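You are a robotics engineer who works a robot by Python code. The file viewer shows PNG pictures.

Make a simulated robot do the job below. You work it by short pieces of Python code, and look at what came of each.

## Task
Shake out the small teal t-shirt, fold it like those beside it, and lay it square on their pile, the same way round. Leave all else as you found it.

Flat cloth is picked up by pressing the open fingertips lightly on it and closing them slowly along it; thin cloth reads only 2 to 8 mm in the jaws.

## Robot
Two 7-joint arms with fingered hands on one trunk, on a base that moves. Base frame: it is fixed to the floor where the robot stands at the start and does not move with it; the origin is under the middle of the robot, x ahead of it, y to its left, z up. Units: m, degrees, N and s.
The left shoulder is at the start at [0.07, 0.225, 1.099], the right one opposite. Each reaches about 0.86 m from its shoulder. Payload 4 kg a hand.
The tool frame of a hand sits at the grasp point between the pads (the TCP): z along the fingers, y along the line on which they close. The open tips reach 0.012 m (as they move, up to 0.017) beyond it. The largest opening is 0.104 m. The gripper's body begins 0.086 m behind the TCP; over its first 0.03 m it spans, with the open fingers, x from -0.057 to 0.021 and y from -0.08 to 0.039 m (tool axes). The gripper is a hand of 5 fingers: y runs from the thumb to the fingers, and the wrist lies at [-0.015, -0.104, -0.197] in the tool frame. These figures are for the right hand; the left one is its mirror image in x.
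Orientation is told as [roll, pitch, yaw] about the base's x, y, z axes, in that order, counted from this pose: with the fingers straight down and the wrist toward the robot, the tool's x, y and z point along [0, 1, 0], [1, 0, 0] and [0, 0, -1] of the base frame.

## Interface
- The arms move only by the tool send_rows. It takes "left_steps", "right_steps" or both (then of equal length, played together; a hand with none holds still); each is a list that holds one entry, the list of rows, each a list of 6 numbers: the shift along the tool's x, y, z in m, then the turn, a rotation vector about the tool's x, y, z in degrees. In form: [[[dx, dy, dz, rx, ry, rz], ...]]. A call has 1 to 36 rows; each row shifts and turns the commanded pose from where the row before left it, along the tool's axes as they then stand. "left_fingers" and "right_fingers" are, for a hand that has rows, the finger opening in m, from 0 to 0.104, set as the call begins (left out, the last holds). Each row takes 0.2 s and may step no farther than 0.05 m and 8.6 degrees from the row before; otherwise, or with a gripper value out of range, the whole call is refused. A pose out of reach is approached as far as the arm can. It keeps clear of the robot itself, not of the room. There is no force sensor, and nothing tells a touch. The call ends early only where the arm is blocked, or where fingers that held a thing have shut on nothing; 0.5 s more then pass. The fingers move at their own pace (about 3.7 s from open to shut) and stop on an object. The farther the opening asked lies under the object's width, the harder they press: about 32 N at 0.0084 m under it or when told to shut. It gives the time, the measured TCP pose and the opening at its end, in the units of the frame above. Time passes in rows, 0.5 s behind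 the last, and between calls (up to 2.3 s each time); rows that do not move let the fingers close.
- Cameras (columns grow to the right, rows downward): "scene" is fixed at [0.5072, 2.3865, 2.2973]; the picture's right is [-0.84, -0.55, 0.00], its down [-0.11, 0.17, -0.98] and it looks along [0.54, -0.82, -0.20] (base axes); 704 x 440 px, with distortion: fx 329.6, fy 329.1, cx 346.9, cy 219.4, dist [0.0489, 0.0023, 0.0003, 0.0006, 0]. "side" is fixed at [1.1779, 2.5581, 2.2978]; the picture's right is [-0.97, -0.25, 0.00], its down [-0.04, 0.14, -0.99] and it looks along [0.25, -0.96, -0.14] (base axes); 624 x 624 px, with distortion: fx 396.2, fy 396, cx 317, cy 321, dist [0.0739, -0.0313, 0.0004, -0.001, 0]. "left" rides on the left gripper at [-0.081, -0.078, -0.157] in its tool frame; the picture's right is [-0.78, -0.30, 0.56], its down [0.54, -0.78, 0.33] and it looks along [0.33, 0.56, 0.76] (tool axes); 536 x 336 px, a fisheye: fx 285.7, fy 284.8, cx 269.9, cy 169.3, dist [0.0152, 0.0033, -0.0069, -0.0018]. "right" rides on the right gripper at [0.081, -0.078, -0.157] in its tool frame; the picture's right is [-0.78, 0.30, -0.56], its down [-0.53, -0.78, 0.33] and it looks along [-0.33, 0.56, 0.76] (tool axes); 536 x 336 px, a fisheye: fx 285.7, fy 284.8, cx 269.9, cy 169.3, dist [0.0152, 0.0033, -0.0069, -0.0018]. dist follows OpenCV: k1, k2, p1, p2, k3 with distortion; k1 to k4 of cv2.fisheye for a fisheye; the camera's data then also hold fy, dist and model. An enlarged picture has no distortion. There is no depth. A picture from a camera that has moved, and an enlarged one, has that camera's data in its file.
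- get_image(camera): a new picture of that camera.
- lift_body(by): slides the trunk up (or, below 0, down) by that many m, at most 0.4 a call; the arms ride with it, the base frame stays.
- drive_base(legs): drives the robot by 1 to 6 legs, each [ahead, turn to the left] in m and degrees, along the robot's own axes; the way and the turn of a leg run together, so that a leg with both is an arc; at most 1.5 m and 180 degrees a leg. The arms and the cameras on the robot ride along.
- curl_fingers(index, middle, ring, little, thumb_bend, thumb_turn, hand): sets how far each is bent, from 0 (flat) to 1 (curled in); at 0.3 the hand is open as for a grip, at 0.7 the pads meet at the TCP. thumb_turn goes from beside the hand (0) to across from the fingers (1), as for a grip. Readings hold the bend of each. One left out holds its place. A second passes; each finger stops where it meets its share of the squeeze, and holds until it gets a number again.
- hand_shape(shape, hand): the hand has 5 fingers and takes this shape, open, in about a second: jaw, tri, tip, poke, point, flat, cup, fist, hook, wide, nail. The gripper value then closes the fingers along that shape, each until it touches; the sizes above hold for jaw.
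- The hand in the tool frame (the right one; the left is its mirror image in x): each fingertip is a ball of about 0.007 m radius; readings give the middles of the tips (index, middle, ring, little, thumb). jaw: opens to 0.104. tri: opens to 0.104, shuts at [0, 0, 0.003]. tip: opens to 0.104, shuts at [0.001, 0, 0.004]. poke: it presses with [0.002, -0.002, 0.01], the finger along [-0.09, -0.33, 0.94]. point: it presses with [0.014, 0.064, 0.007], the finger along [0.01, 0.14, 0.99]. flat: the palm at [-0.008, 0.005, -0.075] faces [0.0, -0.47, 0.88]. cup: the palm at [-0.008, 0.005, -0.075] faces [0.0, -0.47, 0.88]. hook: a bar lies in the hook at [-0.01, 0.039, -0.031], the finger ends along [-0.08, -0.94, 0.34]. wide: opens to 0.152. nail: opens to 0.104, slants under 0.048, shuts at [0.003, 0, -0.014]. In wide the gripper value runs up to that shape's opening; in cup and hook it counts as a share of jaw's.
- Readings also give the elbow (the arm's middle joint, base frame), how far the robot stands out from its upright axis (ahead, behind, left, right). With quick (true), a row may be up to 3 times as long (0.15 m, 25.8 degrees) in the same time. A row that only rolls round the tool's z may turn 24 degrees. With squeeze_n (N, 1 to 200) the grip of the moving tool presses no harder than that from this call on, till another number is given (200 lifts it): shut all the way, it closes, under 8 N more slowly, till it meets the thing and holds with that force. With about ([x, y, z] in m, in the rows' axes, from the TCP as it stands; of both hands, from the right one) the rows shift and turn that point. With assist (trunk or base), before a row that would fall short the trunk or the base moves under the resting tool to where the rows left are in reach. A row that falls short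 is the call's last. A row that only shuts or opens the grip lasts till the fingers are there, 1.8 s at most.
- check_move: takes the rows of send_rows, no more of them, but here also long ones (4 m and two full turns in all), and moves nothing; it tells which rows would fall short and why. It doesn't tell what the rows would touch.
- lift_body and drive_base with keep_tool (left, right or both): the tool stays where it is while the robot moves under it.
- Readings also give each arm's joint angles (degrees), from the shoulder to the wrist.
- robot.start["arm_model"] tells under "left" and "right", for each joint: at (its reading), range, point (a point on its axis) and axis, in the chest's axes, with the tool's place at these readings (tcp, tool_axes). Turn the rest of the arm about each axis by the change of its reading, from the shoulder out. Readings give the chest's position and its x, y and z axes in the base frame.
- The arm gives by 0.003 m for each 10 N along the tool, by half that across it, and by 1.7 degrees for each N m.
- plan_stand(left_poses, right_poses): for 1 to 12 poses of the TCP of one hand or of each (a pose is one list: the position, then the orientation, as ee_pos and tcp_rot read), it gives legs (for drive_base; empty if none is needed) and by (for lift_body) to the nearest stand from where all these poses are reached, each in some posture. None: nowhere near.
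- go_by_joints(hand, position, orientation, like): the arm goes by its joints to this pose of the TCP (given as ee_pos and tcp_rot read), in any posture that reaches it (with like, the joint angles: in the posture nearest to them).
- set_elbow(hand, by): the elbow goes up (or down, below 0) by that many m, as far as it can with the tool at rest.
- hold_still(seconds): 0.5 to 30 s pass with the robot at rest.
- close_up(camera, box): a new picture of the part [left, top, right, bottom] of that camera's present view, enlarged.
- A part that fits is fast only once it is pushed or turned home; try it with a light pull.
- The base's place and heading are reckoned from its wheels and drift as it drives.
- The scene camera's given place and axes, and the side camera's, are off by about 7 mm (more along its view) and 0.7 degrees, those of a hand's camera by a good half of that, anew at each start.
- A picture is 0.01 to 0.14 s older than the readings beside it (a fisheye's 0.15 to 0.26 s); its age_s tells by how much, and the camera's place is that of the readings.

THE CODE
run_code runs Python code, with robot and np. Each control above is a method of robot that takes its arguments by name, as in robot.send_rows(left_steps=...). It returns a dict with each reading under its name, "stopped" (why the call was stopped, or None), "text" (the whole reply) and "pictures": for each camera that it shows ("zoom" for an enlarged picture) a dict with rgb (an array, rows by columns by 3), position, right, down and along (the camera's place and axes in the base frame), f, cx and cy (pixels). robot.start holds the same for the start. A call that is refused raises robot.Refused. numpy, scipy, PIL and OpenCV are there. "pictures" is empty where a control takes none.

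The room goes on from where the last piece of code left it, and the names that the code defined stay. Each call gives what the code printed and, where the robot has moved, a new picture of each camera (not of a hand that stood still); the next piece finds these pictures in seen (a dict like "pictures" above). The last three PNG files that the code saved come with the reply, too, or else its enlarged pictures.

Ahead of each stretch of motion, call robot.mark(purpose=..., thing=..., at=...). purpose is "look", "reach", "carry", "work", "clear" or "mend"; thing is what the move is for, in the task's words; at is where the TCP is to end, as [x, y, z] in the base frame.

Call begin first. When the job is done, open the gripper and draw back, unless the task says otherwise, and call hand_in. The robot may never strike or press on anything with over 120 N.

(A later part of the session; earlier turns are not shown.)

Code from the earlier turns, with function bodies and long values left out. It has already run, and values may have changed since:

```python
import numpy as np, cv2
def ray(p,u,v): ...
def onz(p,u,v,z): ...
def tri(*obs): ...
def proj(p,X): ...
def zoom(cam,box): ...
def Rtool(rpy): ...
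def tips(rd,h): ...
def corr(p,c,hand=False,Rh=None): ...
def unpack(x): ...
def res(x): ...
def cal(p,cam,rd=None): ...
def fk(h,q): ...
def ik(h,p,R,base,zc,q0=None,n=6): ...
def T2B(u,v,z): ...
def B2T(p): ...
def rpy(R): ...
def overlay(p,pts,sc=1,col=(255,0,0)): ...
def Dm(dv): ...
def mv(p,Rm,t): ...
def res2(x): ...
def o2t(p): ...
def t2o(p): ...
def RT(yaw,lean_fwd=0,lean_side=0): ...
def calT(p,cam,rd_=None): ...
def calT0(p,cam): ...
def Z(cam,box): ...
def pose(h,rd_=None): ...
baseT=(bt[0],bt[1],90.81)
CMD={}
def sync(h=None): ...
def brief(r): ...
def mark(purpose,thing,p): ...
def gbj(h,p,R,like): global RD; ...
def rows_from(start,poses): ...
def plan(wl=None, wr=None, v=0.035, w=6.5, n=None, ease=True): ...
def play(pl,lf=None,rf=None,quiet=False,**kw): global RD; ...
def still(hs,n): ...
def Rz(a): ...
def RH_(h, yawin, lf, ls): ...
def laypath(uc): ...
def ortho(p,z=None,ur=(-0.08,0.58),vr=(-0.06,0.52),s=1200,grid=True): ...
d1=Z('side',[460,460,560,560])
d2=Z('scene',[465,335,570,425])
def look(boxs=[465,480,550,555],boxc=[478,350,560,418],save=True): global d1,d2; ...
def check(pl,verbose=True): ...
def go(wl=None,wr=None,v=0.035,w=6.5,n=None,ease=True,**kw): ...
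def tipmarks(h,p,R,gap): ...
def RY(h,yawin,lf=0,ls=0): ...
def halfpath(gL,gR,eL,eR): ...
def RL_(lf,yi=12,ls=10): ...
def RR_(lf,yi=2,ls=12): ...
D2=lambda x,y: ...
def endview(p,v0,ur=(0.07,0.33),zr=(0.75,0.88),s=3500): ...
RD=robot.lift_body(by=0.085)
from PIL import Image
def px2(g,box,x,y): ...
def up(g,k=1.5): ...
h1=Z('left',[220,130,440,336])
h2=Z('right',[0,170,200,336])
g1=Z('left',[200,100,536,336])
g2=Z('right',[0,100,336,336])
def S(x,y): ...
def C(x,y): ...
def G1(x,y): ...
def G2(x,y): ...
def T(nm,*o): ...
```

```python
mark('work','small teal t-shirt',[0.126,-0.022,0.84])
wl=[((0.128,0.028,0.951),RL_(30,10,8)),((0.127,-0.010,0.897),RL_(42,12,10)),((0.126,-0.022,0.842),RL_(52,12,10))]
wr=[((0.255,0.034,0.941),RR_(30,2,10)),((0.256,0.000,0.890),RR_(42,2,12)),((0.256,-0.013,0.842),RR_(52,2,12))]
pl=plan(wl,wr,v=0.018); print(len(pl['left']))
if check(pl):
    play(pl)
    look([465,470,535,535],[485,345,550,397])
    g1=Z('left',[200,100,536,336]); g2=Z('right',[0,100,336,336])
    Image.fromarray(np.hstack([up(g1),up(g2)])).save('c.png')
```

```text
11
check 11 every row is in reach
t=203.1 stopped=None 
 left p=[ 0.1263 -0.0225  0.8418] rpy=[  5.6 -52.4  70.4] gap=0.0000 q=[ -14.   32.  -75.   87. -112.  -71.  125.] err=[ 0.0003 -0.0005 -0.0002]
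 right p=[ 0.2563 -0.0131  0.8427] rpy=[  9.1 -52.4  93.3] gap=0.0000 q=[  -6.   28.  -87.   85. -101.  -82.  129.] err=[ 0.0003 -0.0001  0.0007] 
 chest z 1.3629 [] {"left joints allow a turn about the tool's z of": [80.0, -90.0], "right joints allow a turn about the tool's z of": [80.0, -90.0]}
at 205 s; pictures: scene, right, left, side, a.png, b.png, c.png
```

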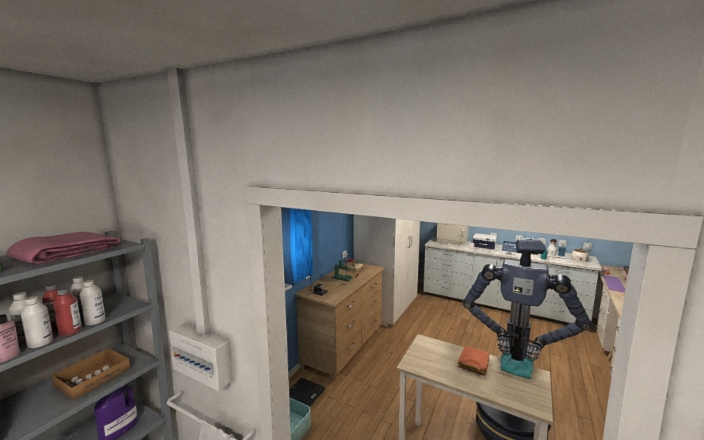

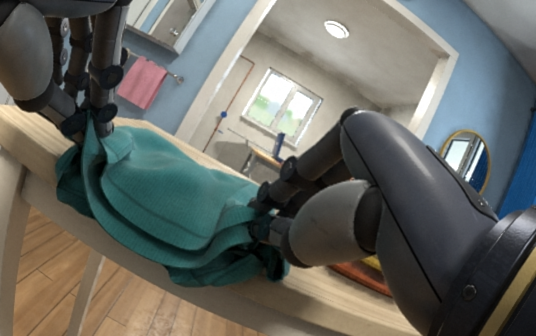

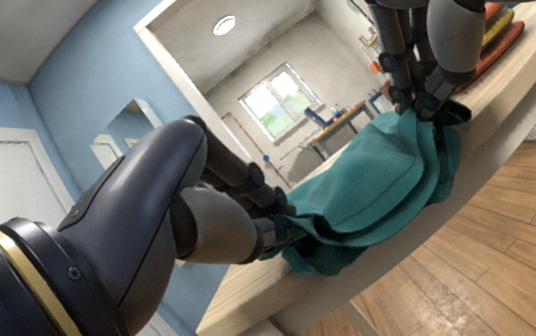

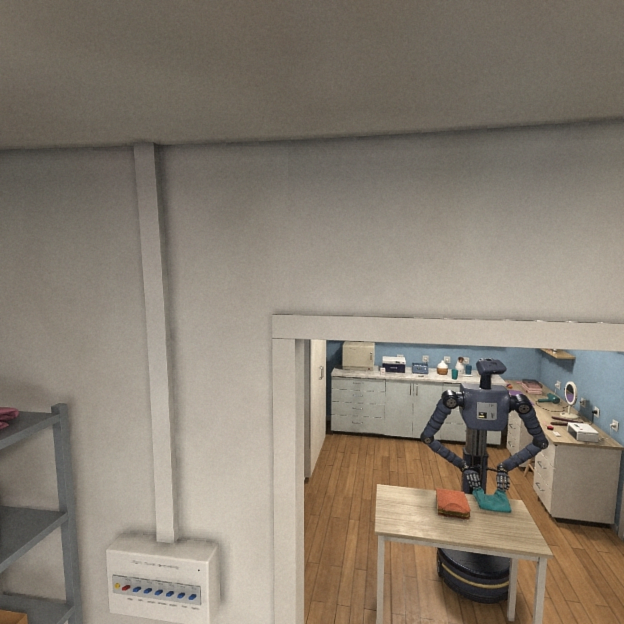

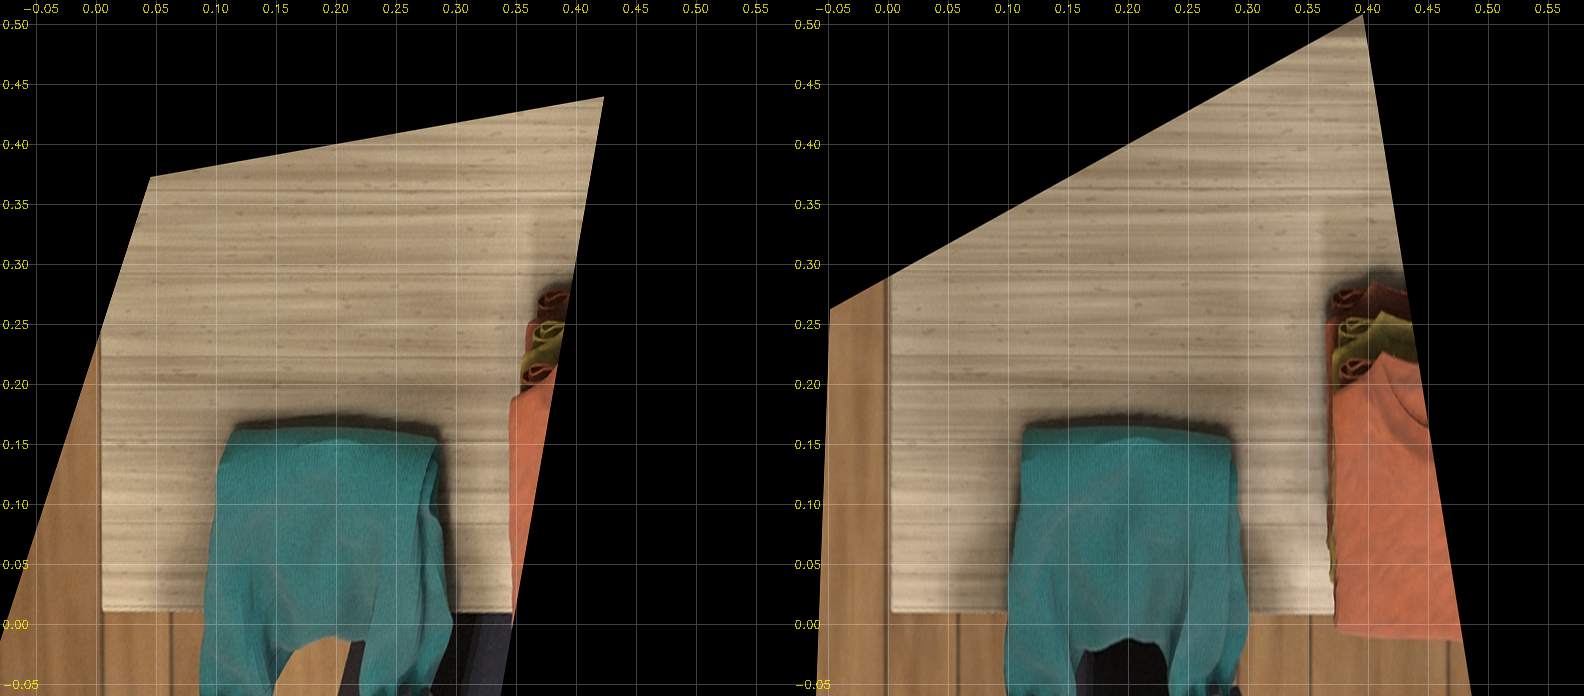

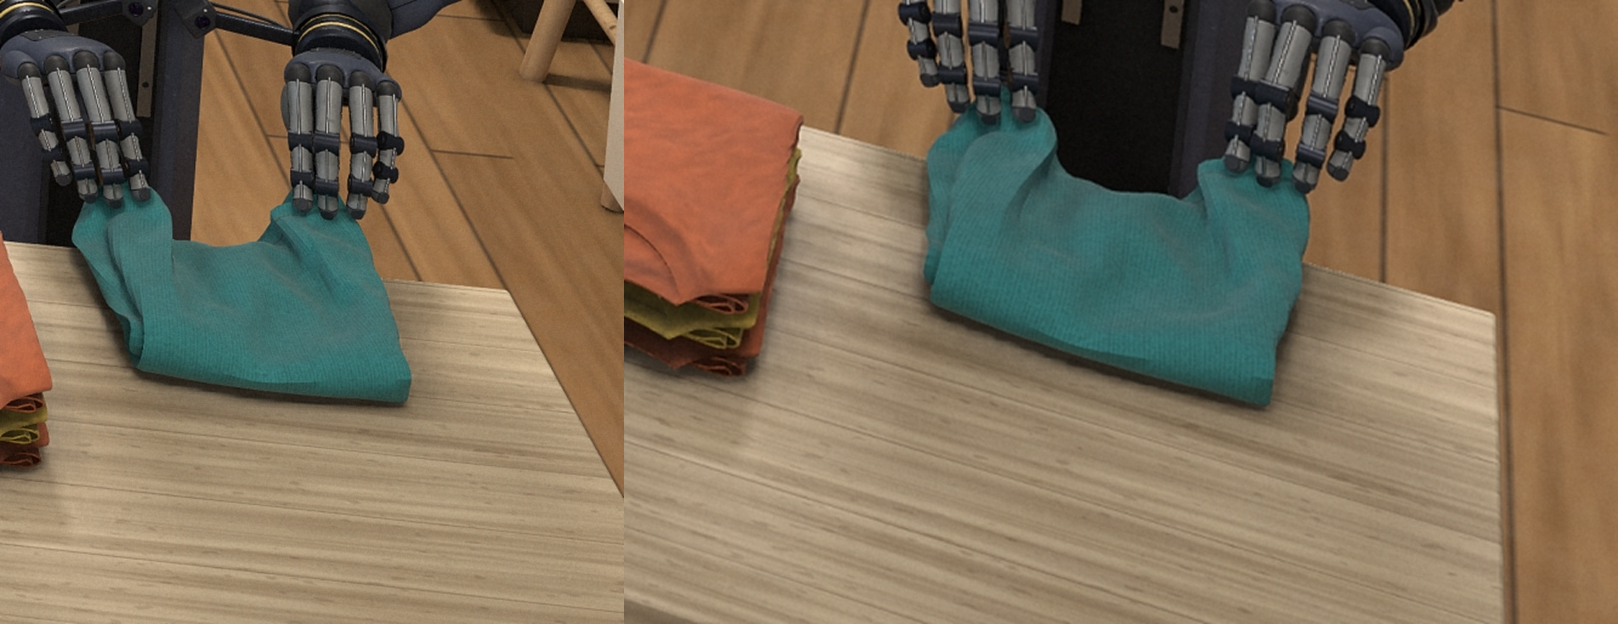

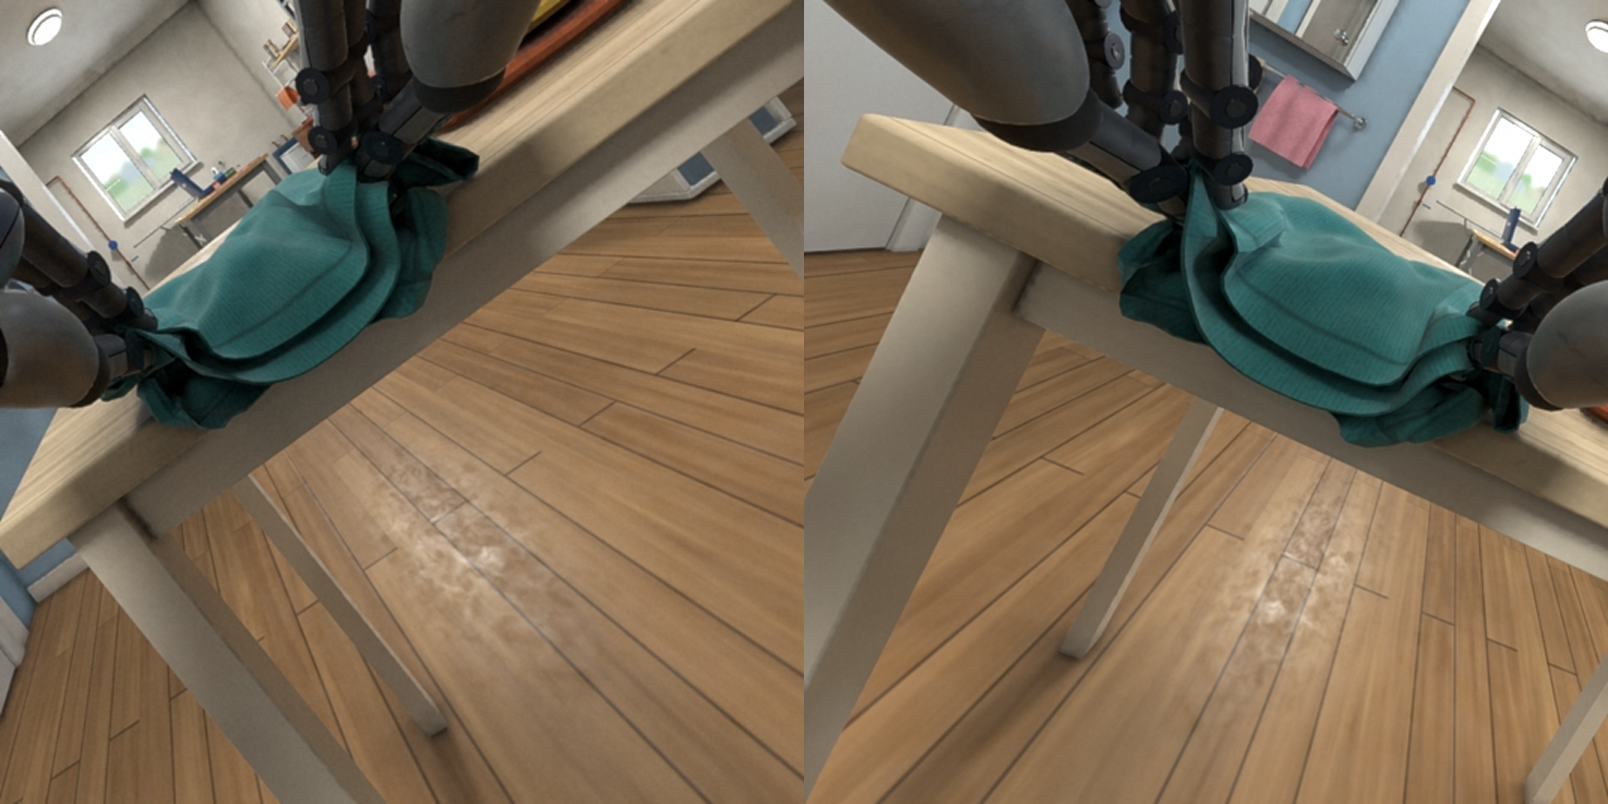

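```python
g1=Z('left',[250,90,480,290]); g2=Z('right',[50,100,300,300])
Image.fromarray(np.hstack([up(g1),up(g2)])).save('c.png')
T('fold L',S(409,400),C(1270,402)); T('fold R',S(141,368),C(933,303))
```

```text
fold L [0.1114 0.1624 0.8063] 0.0003
fold R [0.2825 0.16   0.8074] 0.0005
at 207 s; pictures: c.png
```

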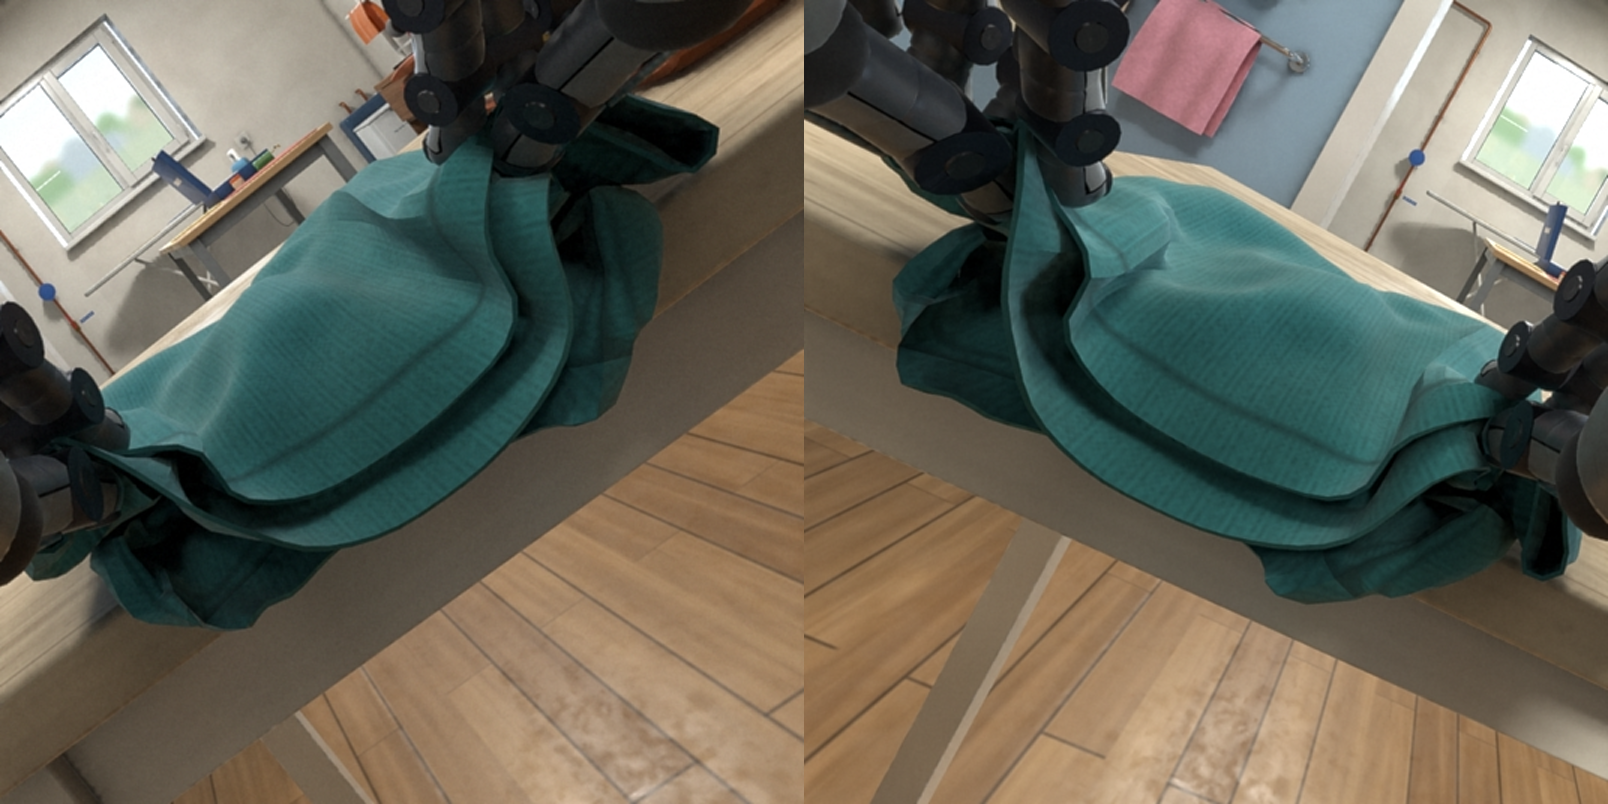

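```python
T('neck L',G1(248,628),G2(901,383)); T('neck L2',G1(265,607),G2(897,350))
T('sh L',G1(157,625),G2(895,290)); T('sh L top',G1(92,560),G2(960,228))
T('neck R',G1(600,420),G2(1305,603)); T('neck R2',G1(530,432),G2(1268,580))
T('sh R',G1(655,215),G2(1510,545)); T('sh R2',G1(635,340),G2(1400,598))
T('flap R',G1(716,150),G2(1550,578))
T('hem mid',G1(420,440),G2(1215,475));T('hem mid back',G1(480,470),G2(1200,535))
for h in ['left','right']:
    p,Rm=pose(h); print((p+ (Rm@np.array(RD[h+'_fingertips']).T).T).round(4))
```

```text
neck L [ 0.1367 -0.0404  0.7917] 0.0015
neck L2 [ 0.1445 -0.0614  0.8059] 0.0043
sh L [ 0.1168 -0.0217  0.7985] 0.0029
sh L top [0.108  0.0051 0.8114] 0.0005
neck R [ 0.2354 -0.0098  0.7659] 0.0008
neck R2 [ 0.2222 -0.0084  0.7701] 0.0023
sh R [0.283  0.0039 0.7972] 0.004
sh R2 [0.2614 0.006  0.7697] 0.001
flap R [ 0.2879 -0.0226  0.8075] 0.0015
hem mid [ 0.1976 -0.0108  0.7889] 0.0003
hem mid back [ 0.2025 -0.0203  0.7782] 0.0002
[[ 0.1342 -0.0179  0.8411]
 [ 0.1193 -0.0162  0.8404]
 [ 0.0999 -0.0154  0.8438]
 [ 0.0836 -0.0199  0.8532]
 [ 0.1249 -0.0235  0.8346]]
[[ 0.2483 -0.0083  0.8433]
 [ 0.2672 -0.0075  0.8381]
 [ 0.2836 -0.0082  0.8398]
 [ 0.2999 -0.0131  0.8471]
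 [ 0.2566 -0.0144  0.8346]]
at 207 s; pictures: none, as the robot has not moved
```

```python
mark('clear','small teal t-shirt',[0.124,-0.066,0.836])
pl=plan([((0.124,-0.066,0.836),RL_(58,12,10))],[((0.257,-0.060,0.836),RR_(58,2,12))],n=5,ease=False)
for h in pl: pl[h]=[CMD[h]]*4+pl[h]
if check(pl):
    play(pl,lf=0.022,rf=0.022)
    look([465,470,535,535],[485,345,550,397])
    g1=Z('left',[250,70,480,290]); g2=Z('right',[50,80,300,300])
    Image.fromarray(np.hstack([up(g1),up(g2)])).save('c.png')
```

```text
check 9 every row is in reach
t=210.0 stopped=None 
 left p=[ 0.1244 -0.0667  0.8357] rpy=[  9.1 -57.7  67.5] gap=0.0220 q=[ -17.   28.  -78.   78. -120.  -81.  129.] err=[ 0.0004 -0.0007 -0.0003]
 right p=[ 0.2576 -0.0607  0.8369] rpy=[  9.  -58.6  93.5] gap=0.0218 q=[ -10.   24.  -89.   75. -108.  -92.  134.] err=[ 0.0006 -0.0007  0.0009] 
 chest z 1.3629 [] {"left joints allow a turn about the tool's z of": [80.0, -20.0], "right joints allow a turn about the tool's z of": [10.0, -100.0]}
at 210 s; pictures: scene, right, left, side, a.png, b.png, c.png
```

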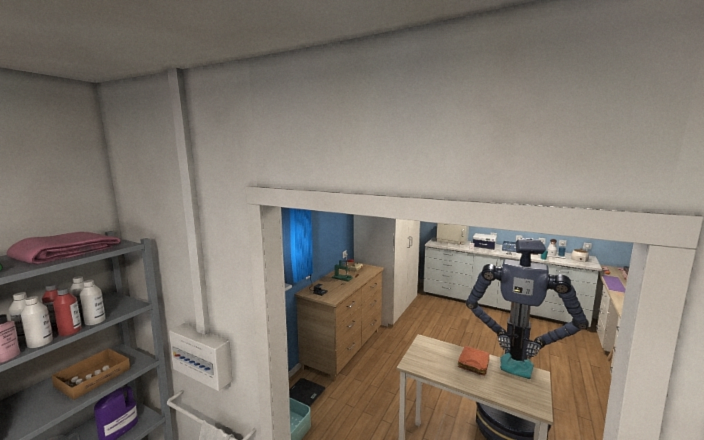

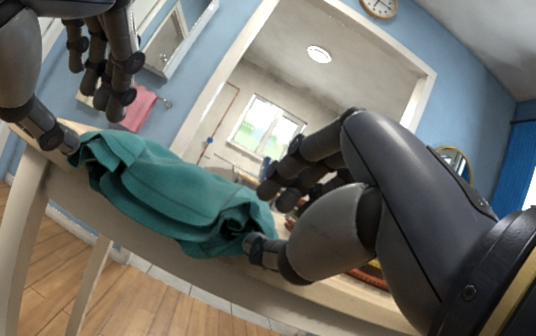

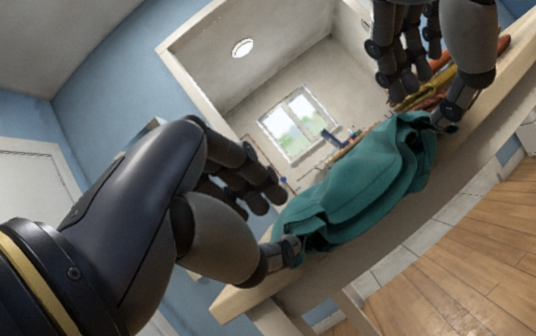

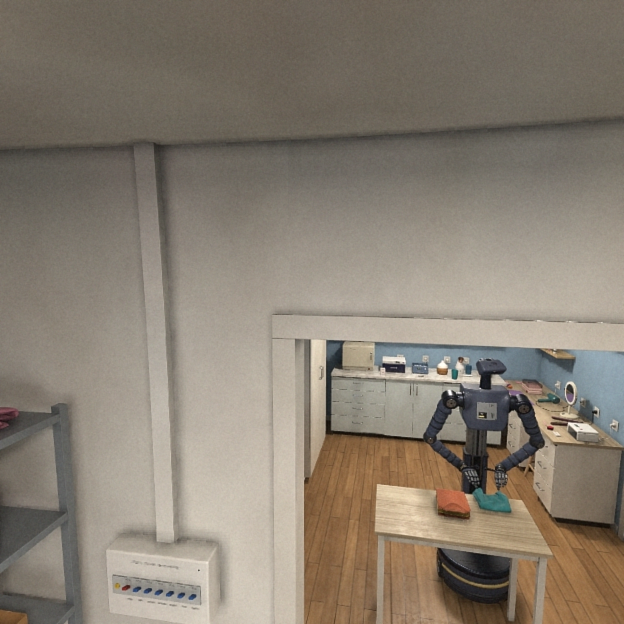

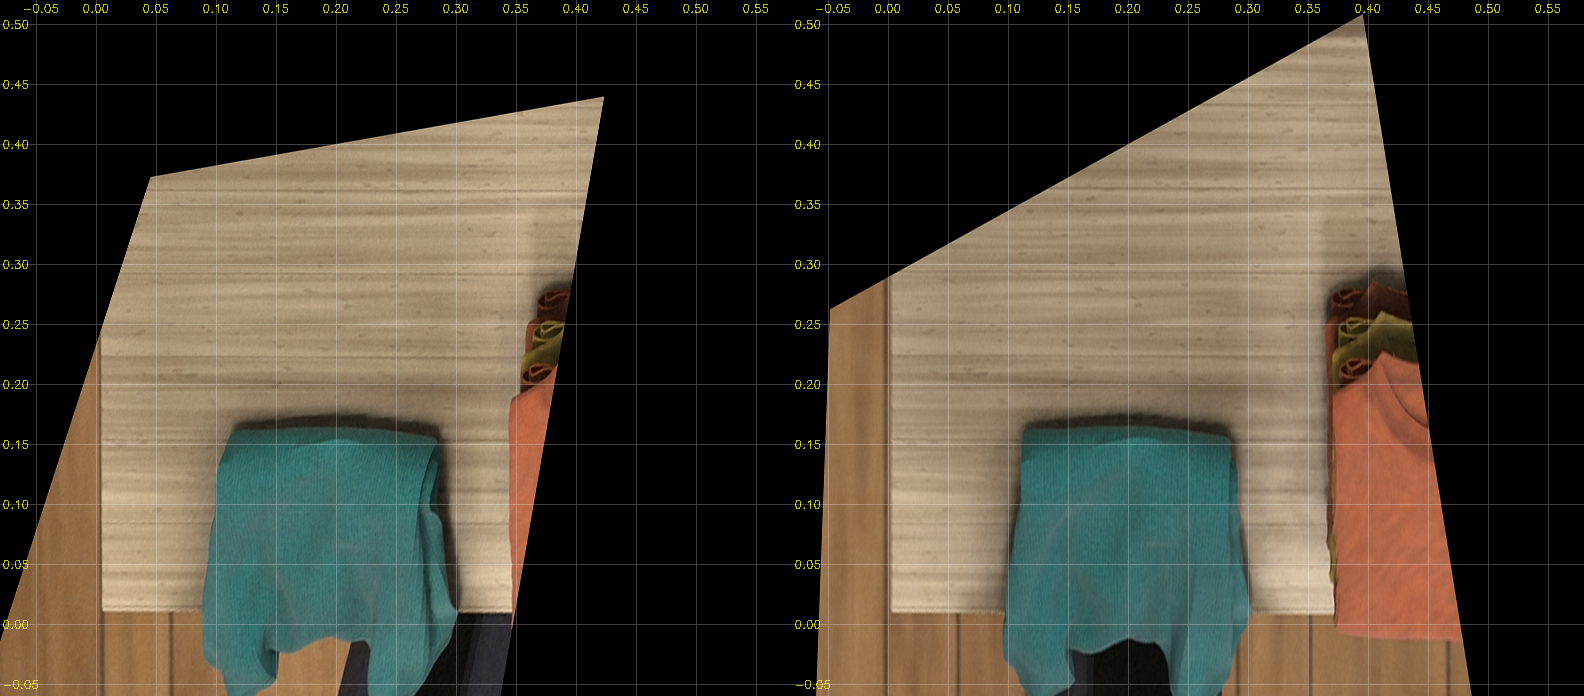

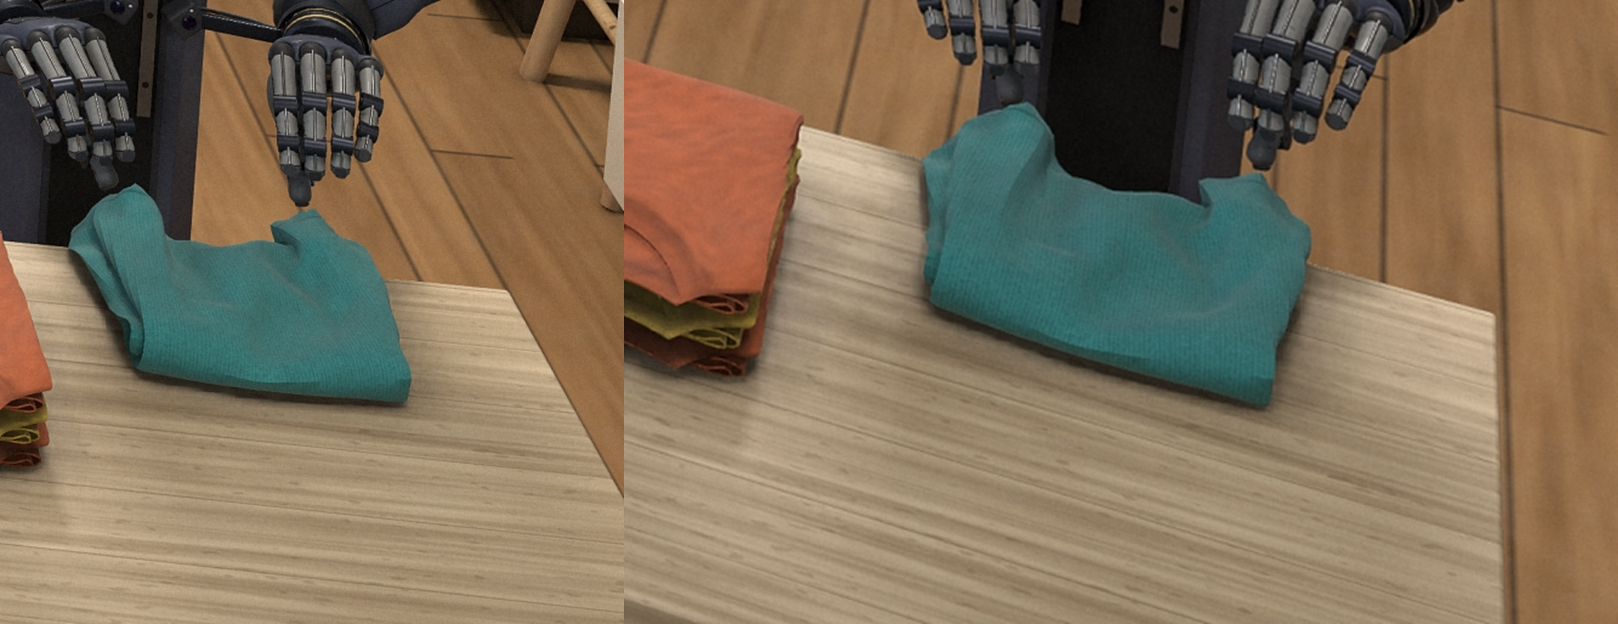

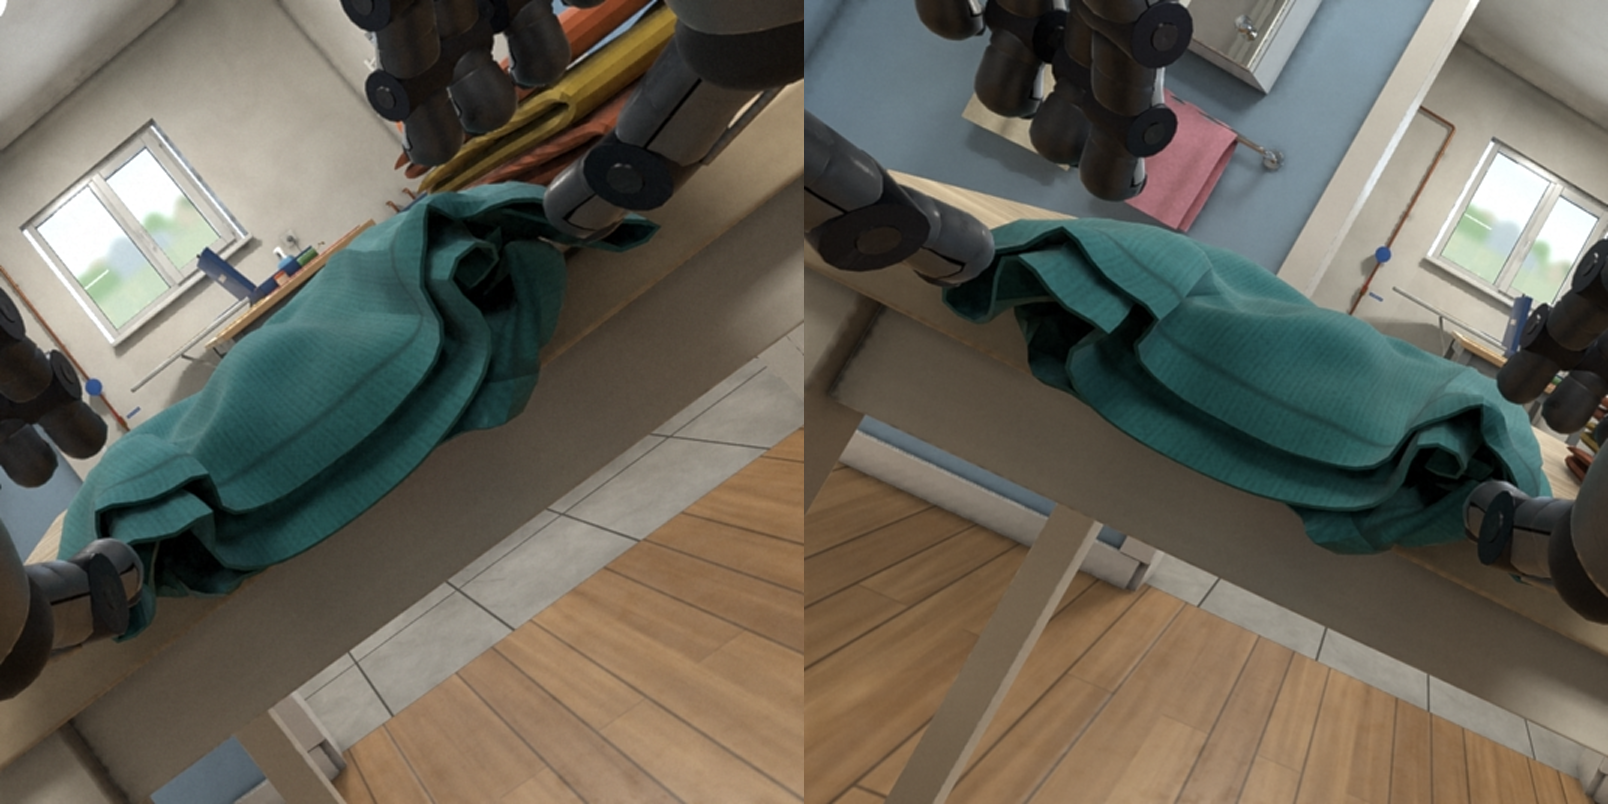

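```python
def zoom_at(cam,X,half=30):
    p=calT(robot.get_image(camera=cam)['pictures'][cam],cam)
    u,v=proj(p,X)[0]; W,H=p['rgb'].shape[1],p['rgb'].shape[0]
    return Z(cam,[int(max(0,u-half)),int(max(0,v-half)),int(min(W,u+half)),int(min(H,v+half))])
def bright(a,g=0.6): return (255*(a/255.)**g).astype('uint8')
zs=[zoom_at(c,X,42) for X in [(0.13,-0.02,0.80),(0.25,-0.02,0.795)] for c in ['left','right']]
Image.fromarray(bright(np.hstack([up(zs[0]),up(zs[1])]))).save('a.png')
Image.fromarray(bright(np.hstack([up(zs[2]),up(zs[3])]))).save('b.png')
print([np.round(z['position'],3) for z in zs])
```

```text
[array([ 0.158, -0.258,  0.845]), array([ 0.218, -0.243,  0.856]), array([ 0.158, -0.258,  0.845]), array([ 0.218, -0.243,  0.856])]
at 210 s; pictures: a.png, b.png
```

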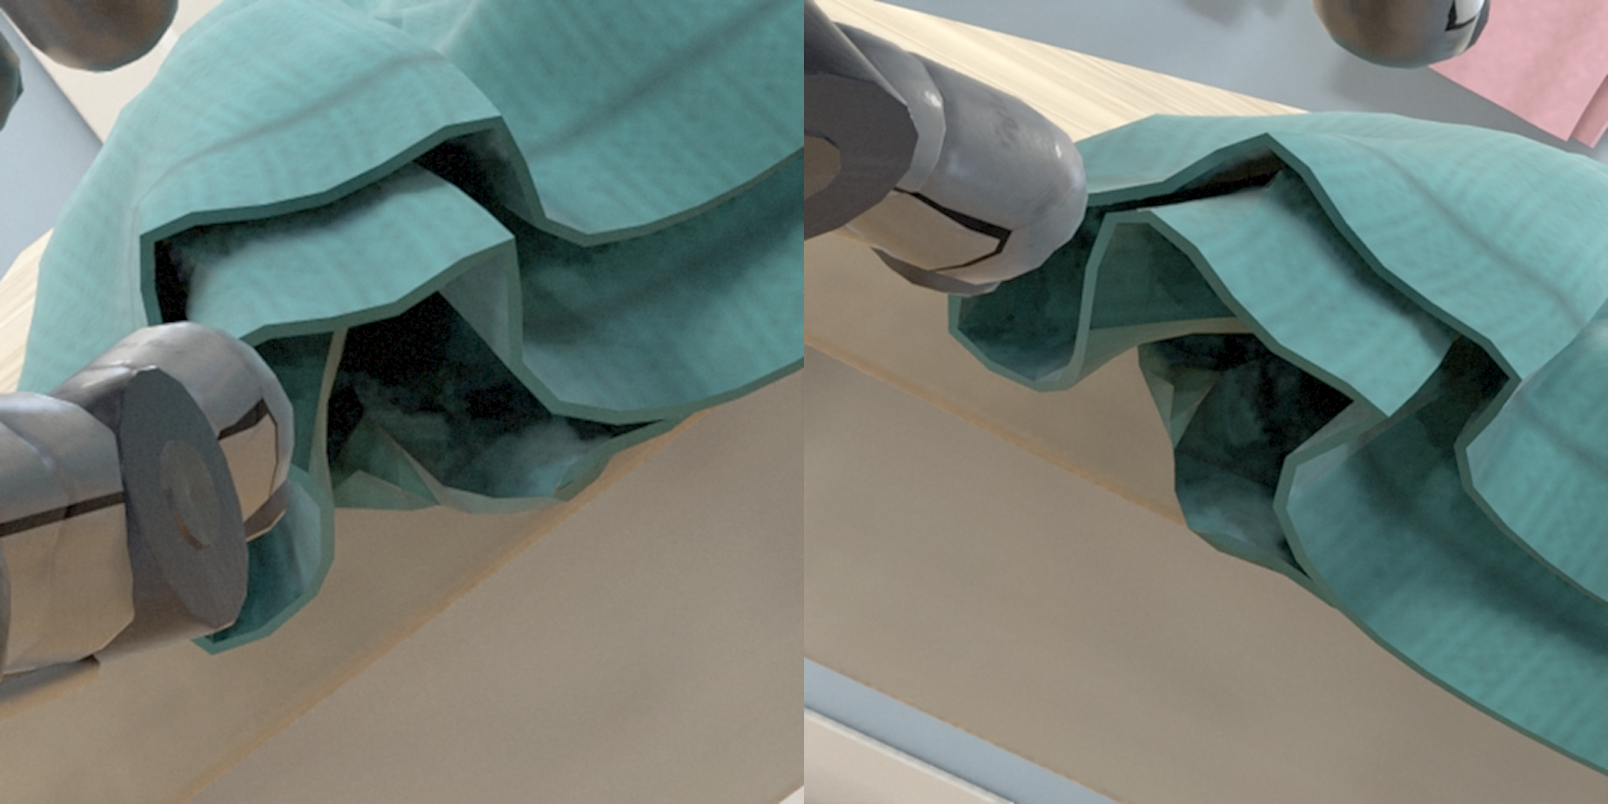

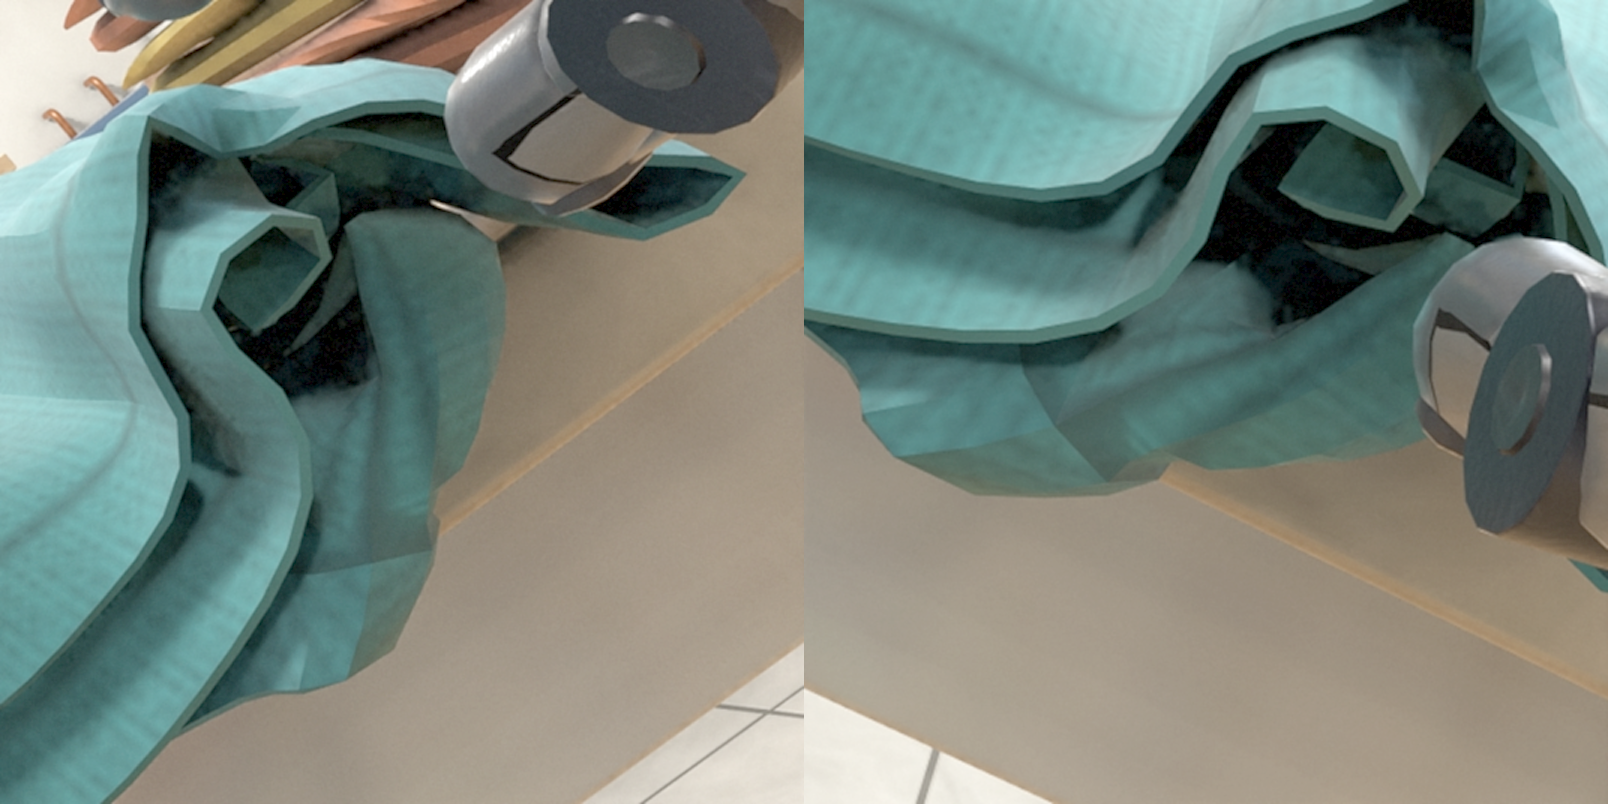

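```python
def A(i,a,b): return (zs[i],a[0]/1.5,a[1]/1.5),(zs[i+1],(b[0]-804)/1.5,b[1]/1.5)
for nm,a,b in [('hem top',(497,118),(1520,378)),('hem2',(513,238),(1388,414)),('hem3',(145,237),(1268,135)),('flap',(213,652),(952,335)),('flap2',(322,580),(1070,385)),('neck',(565,495),(1290,575)),('sh',(440,503),(1178,450)),('sh2',(335,505),(1140,348)),('back',(552,410),(1282,500))]:
    T('L '+nm,*A(0,a,b))
for nm,a,b in [('hem',(150,120),(1478,0)),('curl',(325,260),(1395,228)),('curl2',(250,333),(1280,188)),('collar',(372,565),(1062,425)),('collar2',(300,655),(865,412)),('collar low',(393,650),(975,493)),('seam end',(432,552),(1105,485)),('notch',(437,490),(1170,460)),('notch2',(462,468),(1205,470)),('sh top',(348,228),(1448,235)),('sh',(495,360),(1400,452))]:
    T('R '+nm,*A(2,a,b))
# table edge check: lower edge of slab
def onv(o,v):
    P,d=ray(*o); return (P+d*(v-P[1])/d[1]).round(4)
print(onv(A(2,(600,410),(1400,590))[0],-0.003),onv(A(2,(600,410),(1400,590))[1],-0.003))
```

```text
L hem top [ 0.1537 -0.0226  0.8148] 0.0014
L hem2 [ 0.1484 -0.0372  0.8078] 0.0015
L hem3 [ 0.1215 -0.0295  0.8267] 0.0015
L flap [ 0.1012 -0.0221  0.7913] 0.0013
L flap2 [ 0.1135 -0.0215  0.7912] 0.002
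L neck [0.1346 0.0022 0.7765] 0.0008
L sh [ 0.1271 -0.0237  0.7907] 0.0019
L sh2 [ 0.1195 -0.0256  0.798 ] 0.0031
L back [ 0.1412 -0.0302  0.7927] 0.0018
R hem [ 0.2531 -0.0217  0.836 ] 0.0002
R curl [ 0.2565 -0.0232  0.813 ] 0.0014
R curl2 [ 0.2454 -0.0226  0.8115] 0.0013
R collar [ 0.2383 -0.0242  0.7839] 0.0016
R collar2 [ 0.2219 -0.0396  0.7841] 0.0005
R collar low [ 0.2345 -0.0229  0.7748] 0.0015
R seam end [ 0.2444 -0.0235  0.7808] 0.0014
R notch [ 0.2481 -0.0264  0.7864] 0.0012
R notch2 [ 0.2512 -0.0272  0.787 ] 0.0014
R sh top [ 0.2617 -0.0208  0.814 ] 0.0015
R sh [ 0.2711 -0.0051  0.7895] 0.0018
[ 0.2779 -0.003   0.7752] [ 0.2778 -0.003   0.7785]
at 210 s; pictures: none, as the robot has not moved
```

```python
np.set_printoptions(suppress=True,precision=3,linewidth=170)
def scan(base,zc,lean,yi=(6,6),ls=10,v=0.262,z=0.885,q0=None):
    out=[]
    for h,u,y in (('left',0.387,yi[0]),('right',0.517,yi[1])):
        q,e,m,el=ik(h,(u,v,z),RH_(h,y,lean,ls),base,zc,q0=[50,40,-65,60,10,-50,45],n=2)
        out.append(f"{h[0]} e={e:.2f} m={m:4.1f} q={np.round(q).astype(int)}")
    print(np.round(base,2),zc,lean,*out)
for base in [baseT,(baseT[0],baseT[1],70),(0.33,-0.22,80),(0.45,-0.26,90),(0.45,-0.19,90)]:
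    for zc in (1.2,1.36):
        for lean in (-30,-50,-65):
            scan(base,zc,lean)
    print()
```

```text
[ 0.2  -0.26 90.81] 1.2 -30 l e=0.00 m=11.3 q=[ 76 -12 -87  53  74 -73  65] r e=0.00 m=38.6 q=[ 61  58 -65  87  82 -76  26]
[ 0.2  -0.26 90.81] 1.2 -50 l e=1.08 m= 0.0 q=[ 78 -23 -90  21  98 -80  44] r e=0.00 m=27.7 q=[ 77  47 -88  64 100 -87  19]
[ 0.2  -0.26 90.81] 1.2 -65 l e=3.98 m= 0.0 q=[ 77 -23 -90  15 107 -85  42] r e=0.00 m=14.1 q=[  77   34  -94   39  106 -101   10]
[ 0.2  -0.26 90.81] 1.36 -30 l e=0.18 m= 0.0 q=[ 60 -23 -90  23  70 -56  48] r e=0.00 m=48.8 q=[ 40  46 -53  70  70 -66  15]
[ 0.2  -0.26 90.81] 1.36 -50 l e=4.07 m= 0.0 q=[ 62 -23 -90  16  88 -62  39] r e=0.00 m=35.8 q=[ 57  33 -73  38  86 -79   4]
[ 0.2  -0.26 90.81] 1.36 -65 l e=7.20 m= 0.0 q=[ 62 -23 -90  11  97 -68  37] r e=2.08 m= 5.2 q=[ 61  17 -60   7  72 -89  -8]

[ 0.2  -0.26 70.  ] 1.2 -30 l e=0.00 m=40.3 q=[ 75  21 -85  82  70 -75  82] r e=0.00 m=38.5 q=[ 75  24 -79  62  85 -76  16]
[ 0.2  -0.26 70.  ] 1.2 -50 l e=0.00 m=34.7 q=[ 74  16 -82  62  91 -80  66] r e=0.08 m= 5.9 q=[ 78  -4 -71   8  79 -95  -7]
[ 0.2  -0.26 70.  ] 1.2 -65 l e=0.00 m=25.4 q=[ 73   8 -81  39 103 -90  53] r e=3.74 m= 5.2 q=[  78   -5  -77    7   82 -101   -3]
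[ 0.2  -0.26 70.  ] 1.36 -30 l e=0.00 m=36.9 q=[ 55  14 -77  65  54 -65  72] r e=0.00 m=35.2 q=[ 59  12 -70  38  73 -66   1]
[ 0.2  -0.26 70.  ] 1.36 -50 l e=0.00 m=26.9 q=[ 59   4 -75  35  79 -71  49] r e=3.20 m= 5.2 q=[ 65  -4 -64   7  68 -76  -9]
[ 0.2  -0.26 70.  ] 1.36 -65 l e=2.01 m= 5.2 q=[ 61  -7 -58   7  76 -78  32] r e=6.91 m= 5.2 q=[ 65  -4 -74   7  76 -82  -4]

[ 0.33 -0.22 80.  ] 1.2 -30 l e=0.00 m=37.1 q=[ 70  29 -82 100  68 -78  80] r e=0.00 m=34.1 q=[ 64  35 -71  93  72 -81  44]
[ 0.33 -0.22 80.  ] 1.2 -50 l e=0.00 m=31.2 q=[ 70  24 -79  81  87 -84  67] r e=0.00 m=25.6 q=[ 73  26 -81  71  92 -89  37]
[ 0.33 -0.22 80.  ] 1.2 -65 l e=0.00 m=25.0 q=[ 70  19 -81  65 101 -90  58] r e=0.00 m=15.0 q=[  74   15  -86   49  100 -100   29]
[ 0.33 -0.22 80.  ] 1.36 -30 l e=0.00 m=46.6 q=[ 50  24 -78  83  51 -67  70] r e=0.00 m=49.3 q=[ 50  28 -73  77  62 -66  35]
[ 0.33 -0.22 80.  ] 1.36 -50 l e=0.00 m=39.7 q=[ 54  17 -78  62  77 -73  54] r e=0.00 m=36.2 q=[ 58  16 -78  49  80 -79  23]
[ 0.33 -0.22 80.  ] 1.36 -65 l e=0.00 m=29.0 q=[ 57   6 -78  35  91 -82  38] r e=0.93 m= 5.3 q=[ 61  -4 -73   7  80 -89   4]

[ 0.45 -0.26 90.  ] 1.2 -30 l e=0.00 m=38.0 q=[ 70  30 -79  90  72 -77  58] r e=0.00 m=39.6 q=[ 71  31 -81  90  74 -75  59]
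[ 0.45 -0.26 90.  ] 1.2 -50 l e=0.00 m=26.4 q=[ 71  21 -77  68  89 -89  47] r e=0.00 m=26.6 q=[ 71  22 -78  68  89 -88  47]
[ 0.45 -0.26 90.  ] 1.2 -65 l e=0.00 m=17.8 q=[ 74  12 -84  45 102 -97  37] r e=0.00 m=18.1 q=[ 74  12 -85  45 102 -97  37]
[ 0.45 -0.26 90.  ] 1.36 -30 l e=0.00 m=46.6 q=[ 52  24 -76  74  60 -65  49] r e=0.00 m=47.1 q=[ 52  24 -76  74  60 -65  49]
[ 0.45 -0.26 90.  ] 1.36 -50 l e=0.00 m=34.5 q=[ 58  12 -78  45  81 -76  32] r e=0.00 m=34.8 q=[ 57  12 -76  45  79 -77  32]
[ 0.45 -0.26 90.  ] 1.36 -65 l e=1.43 m= 5.2 q=[ 60  -6 -50   7  61 -87  14] r e=1.40 m= 5.2 q=[ 60  -6 -52   7  63 -87  13]

[ 0.45 -0.19 90.  ] 1.2 -30 l e=0.00 m=30.2 q=[ 59  35 -70 107  64 -85  67] r e=0.00 m=30.0 q=[ 59  35 -69 107  64 -85  66]
[ 0.45 -0.19 90.  ] 1.2 -50 l e=0.00 m=26.8 q=[ 67  29 -76  88  86 -88  59] r e=0.00 m=25.9 q=[ 65  30 -75  89  85 -89  58]
[ 0.45 -0.19 90.  ] 1.2 -65 l e=0.00 m=20.8 q=[ 69  24 -81  72 100 -94  52] r e=0.00 m=21.0 q=[ 69  24 -81  73 100 -94  52]
[ 0.45 -0.19 90.  ] 1.36 -30 l e=0.00 m=47.3 q=[ 46  30 -75  91  52 -68  59] r e=0.00 m=47.7 q=[ 46  31 -76  91  52 -67  59]
[ 0.45 -0.19 90.  ] 1.36 -50 l e=0.00 m=38.2 q=[ 51  22 -76  70  74 -77  46] r e=0.00 m=38.0 q=[ 51  23 -75  70  74 -77  46]
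[ 0.45 -0.19 90.  ] 1.36 -65 l e=0.00 m=30.2 q=[ 56  13 -80  47  89 -85  35] r e=0.00 m=29.5 q=[ 55  13 -79  48  88 -86  35]
at 210 s; pictures: none, as the robot has not moved
```

```python
def tcp_for_thumb(R,pt,gap): return np.array(pt)-R@np.array([0,-(gap/2+0.0075),0.003])
RLg,RRg=RL_(58,10,8),RR_(58,3,10)
G=0.085
def both(v,z,G=G,ul=0.128,ur=0.257): return (tcp_for_thumb(RLg,(ul,v,z),G),RLg),(tcp_for_thumb(RRg,(ur,v,z),G),RRg)
a=both(-0.054,0.774); b=both(-0.016,0.771)
print(a[0][0],a[1][0],b[0][0],b[1][0])
mark('reach','small teal t-shirt',b[0][0])
pl=plan([a[0]],[a[1]],n=11,ease=False)
for h in pl:
    p0=CMD[h][0];p1=pl[h][-1][0]
    pl[h]=[(p0+(p1-p0)*((i+1)/11)**1.6,R) for i,(p,R) in enumerate(pl[h])]
for h,k in(('left',0),('right',1)):
    pl[h]+=[(a[k][0]+(b[k][0]-a[k][0])*s,b[k][1]) for s in (0.25,0.55,0.85,1.0)]
if check(pl):
    play(pl,lf=G,rf=G)
    for h in ['left','right']:
        p,Rm=pose(h); print((p+ (Rm@np.array(RD[h+'_fingertips']).T).T).round(4))
    g1=Z('left',[230,60,480,336]); g2=Z('right',[30,60,300,336])
    Image.fromarray(bright(np.hstack([up(g1),up(g2)]),0.75)).save('c.png')
```

```text
[ 0.136 -0.031  0.818] [ 0.255 -0.03   0.818] [0.136 0.007 0.815] [0.255 0.008 0.815]
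check 15 every row is in reach
t=213.4 stopped=None 
 left p=[0.136 0.006 0.815] rpy=[  7.9 -58.   71.5] gap=0.0850 q=[ -10.   23.  -75.   72. -115.  -77.  132.] err=[-0. -0.  0.]
 right p=[0.256 0.007 0.816] rpy=[  5.5 -58.4  95. ] gap=0.0877 q=[  -3.   21.  -88.   70. -103.  -87.  135.] err=[ 0.002 -0.     0.   ] 
 chest z 1.3629 [] {"left joints allow a turn about the tool's z of": [80.0, -60.0], "right joints allow a turn about the tool's z of": [60.0, -100.0]}
[[ 0.15   0.034  0.855]
 [ 0.134  0.037  0.856]
 [ 0.117  0.037  0.859]
 [ 0.101  0.026  0.867]
 [ 0.128 -0.017  0.77 ]]
[[ 0.248  0.036  0.856]
 [ 0.264  0.038  0.856]
 [ 0.281  0.038  0.857]
 [ 0.298  0.028  0.865]
 [ 0.258 -0.017  0.771]]
at 213 s; pictures: scene, right, left, side, c.png
```

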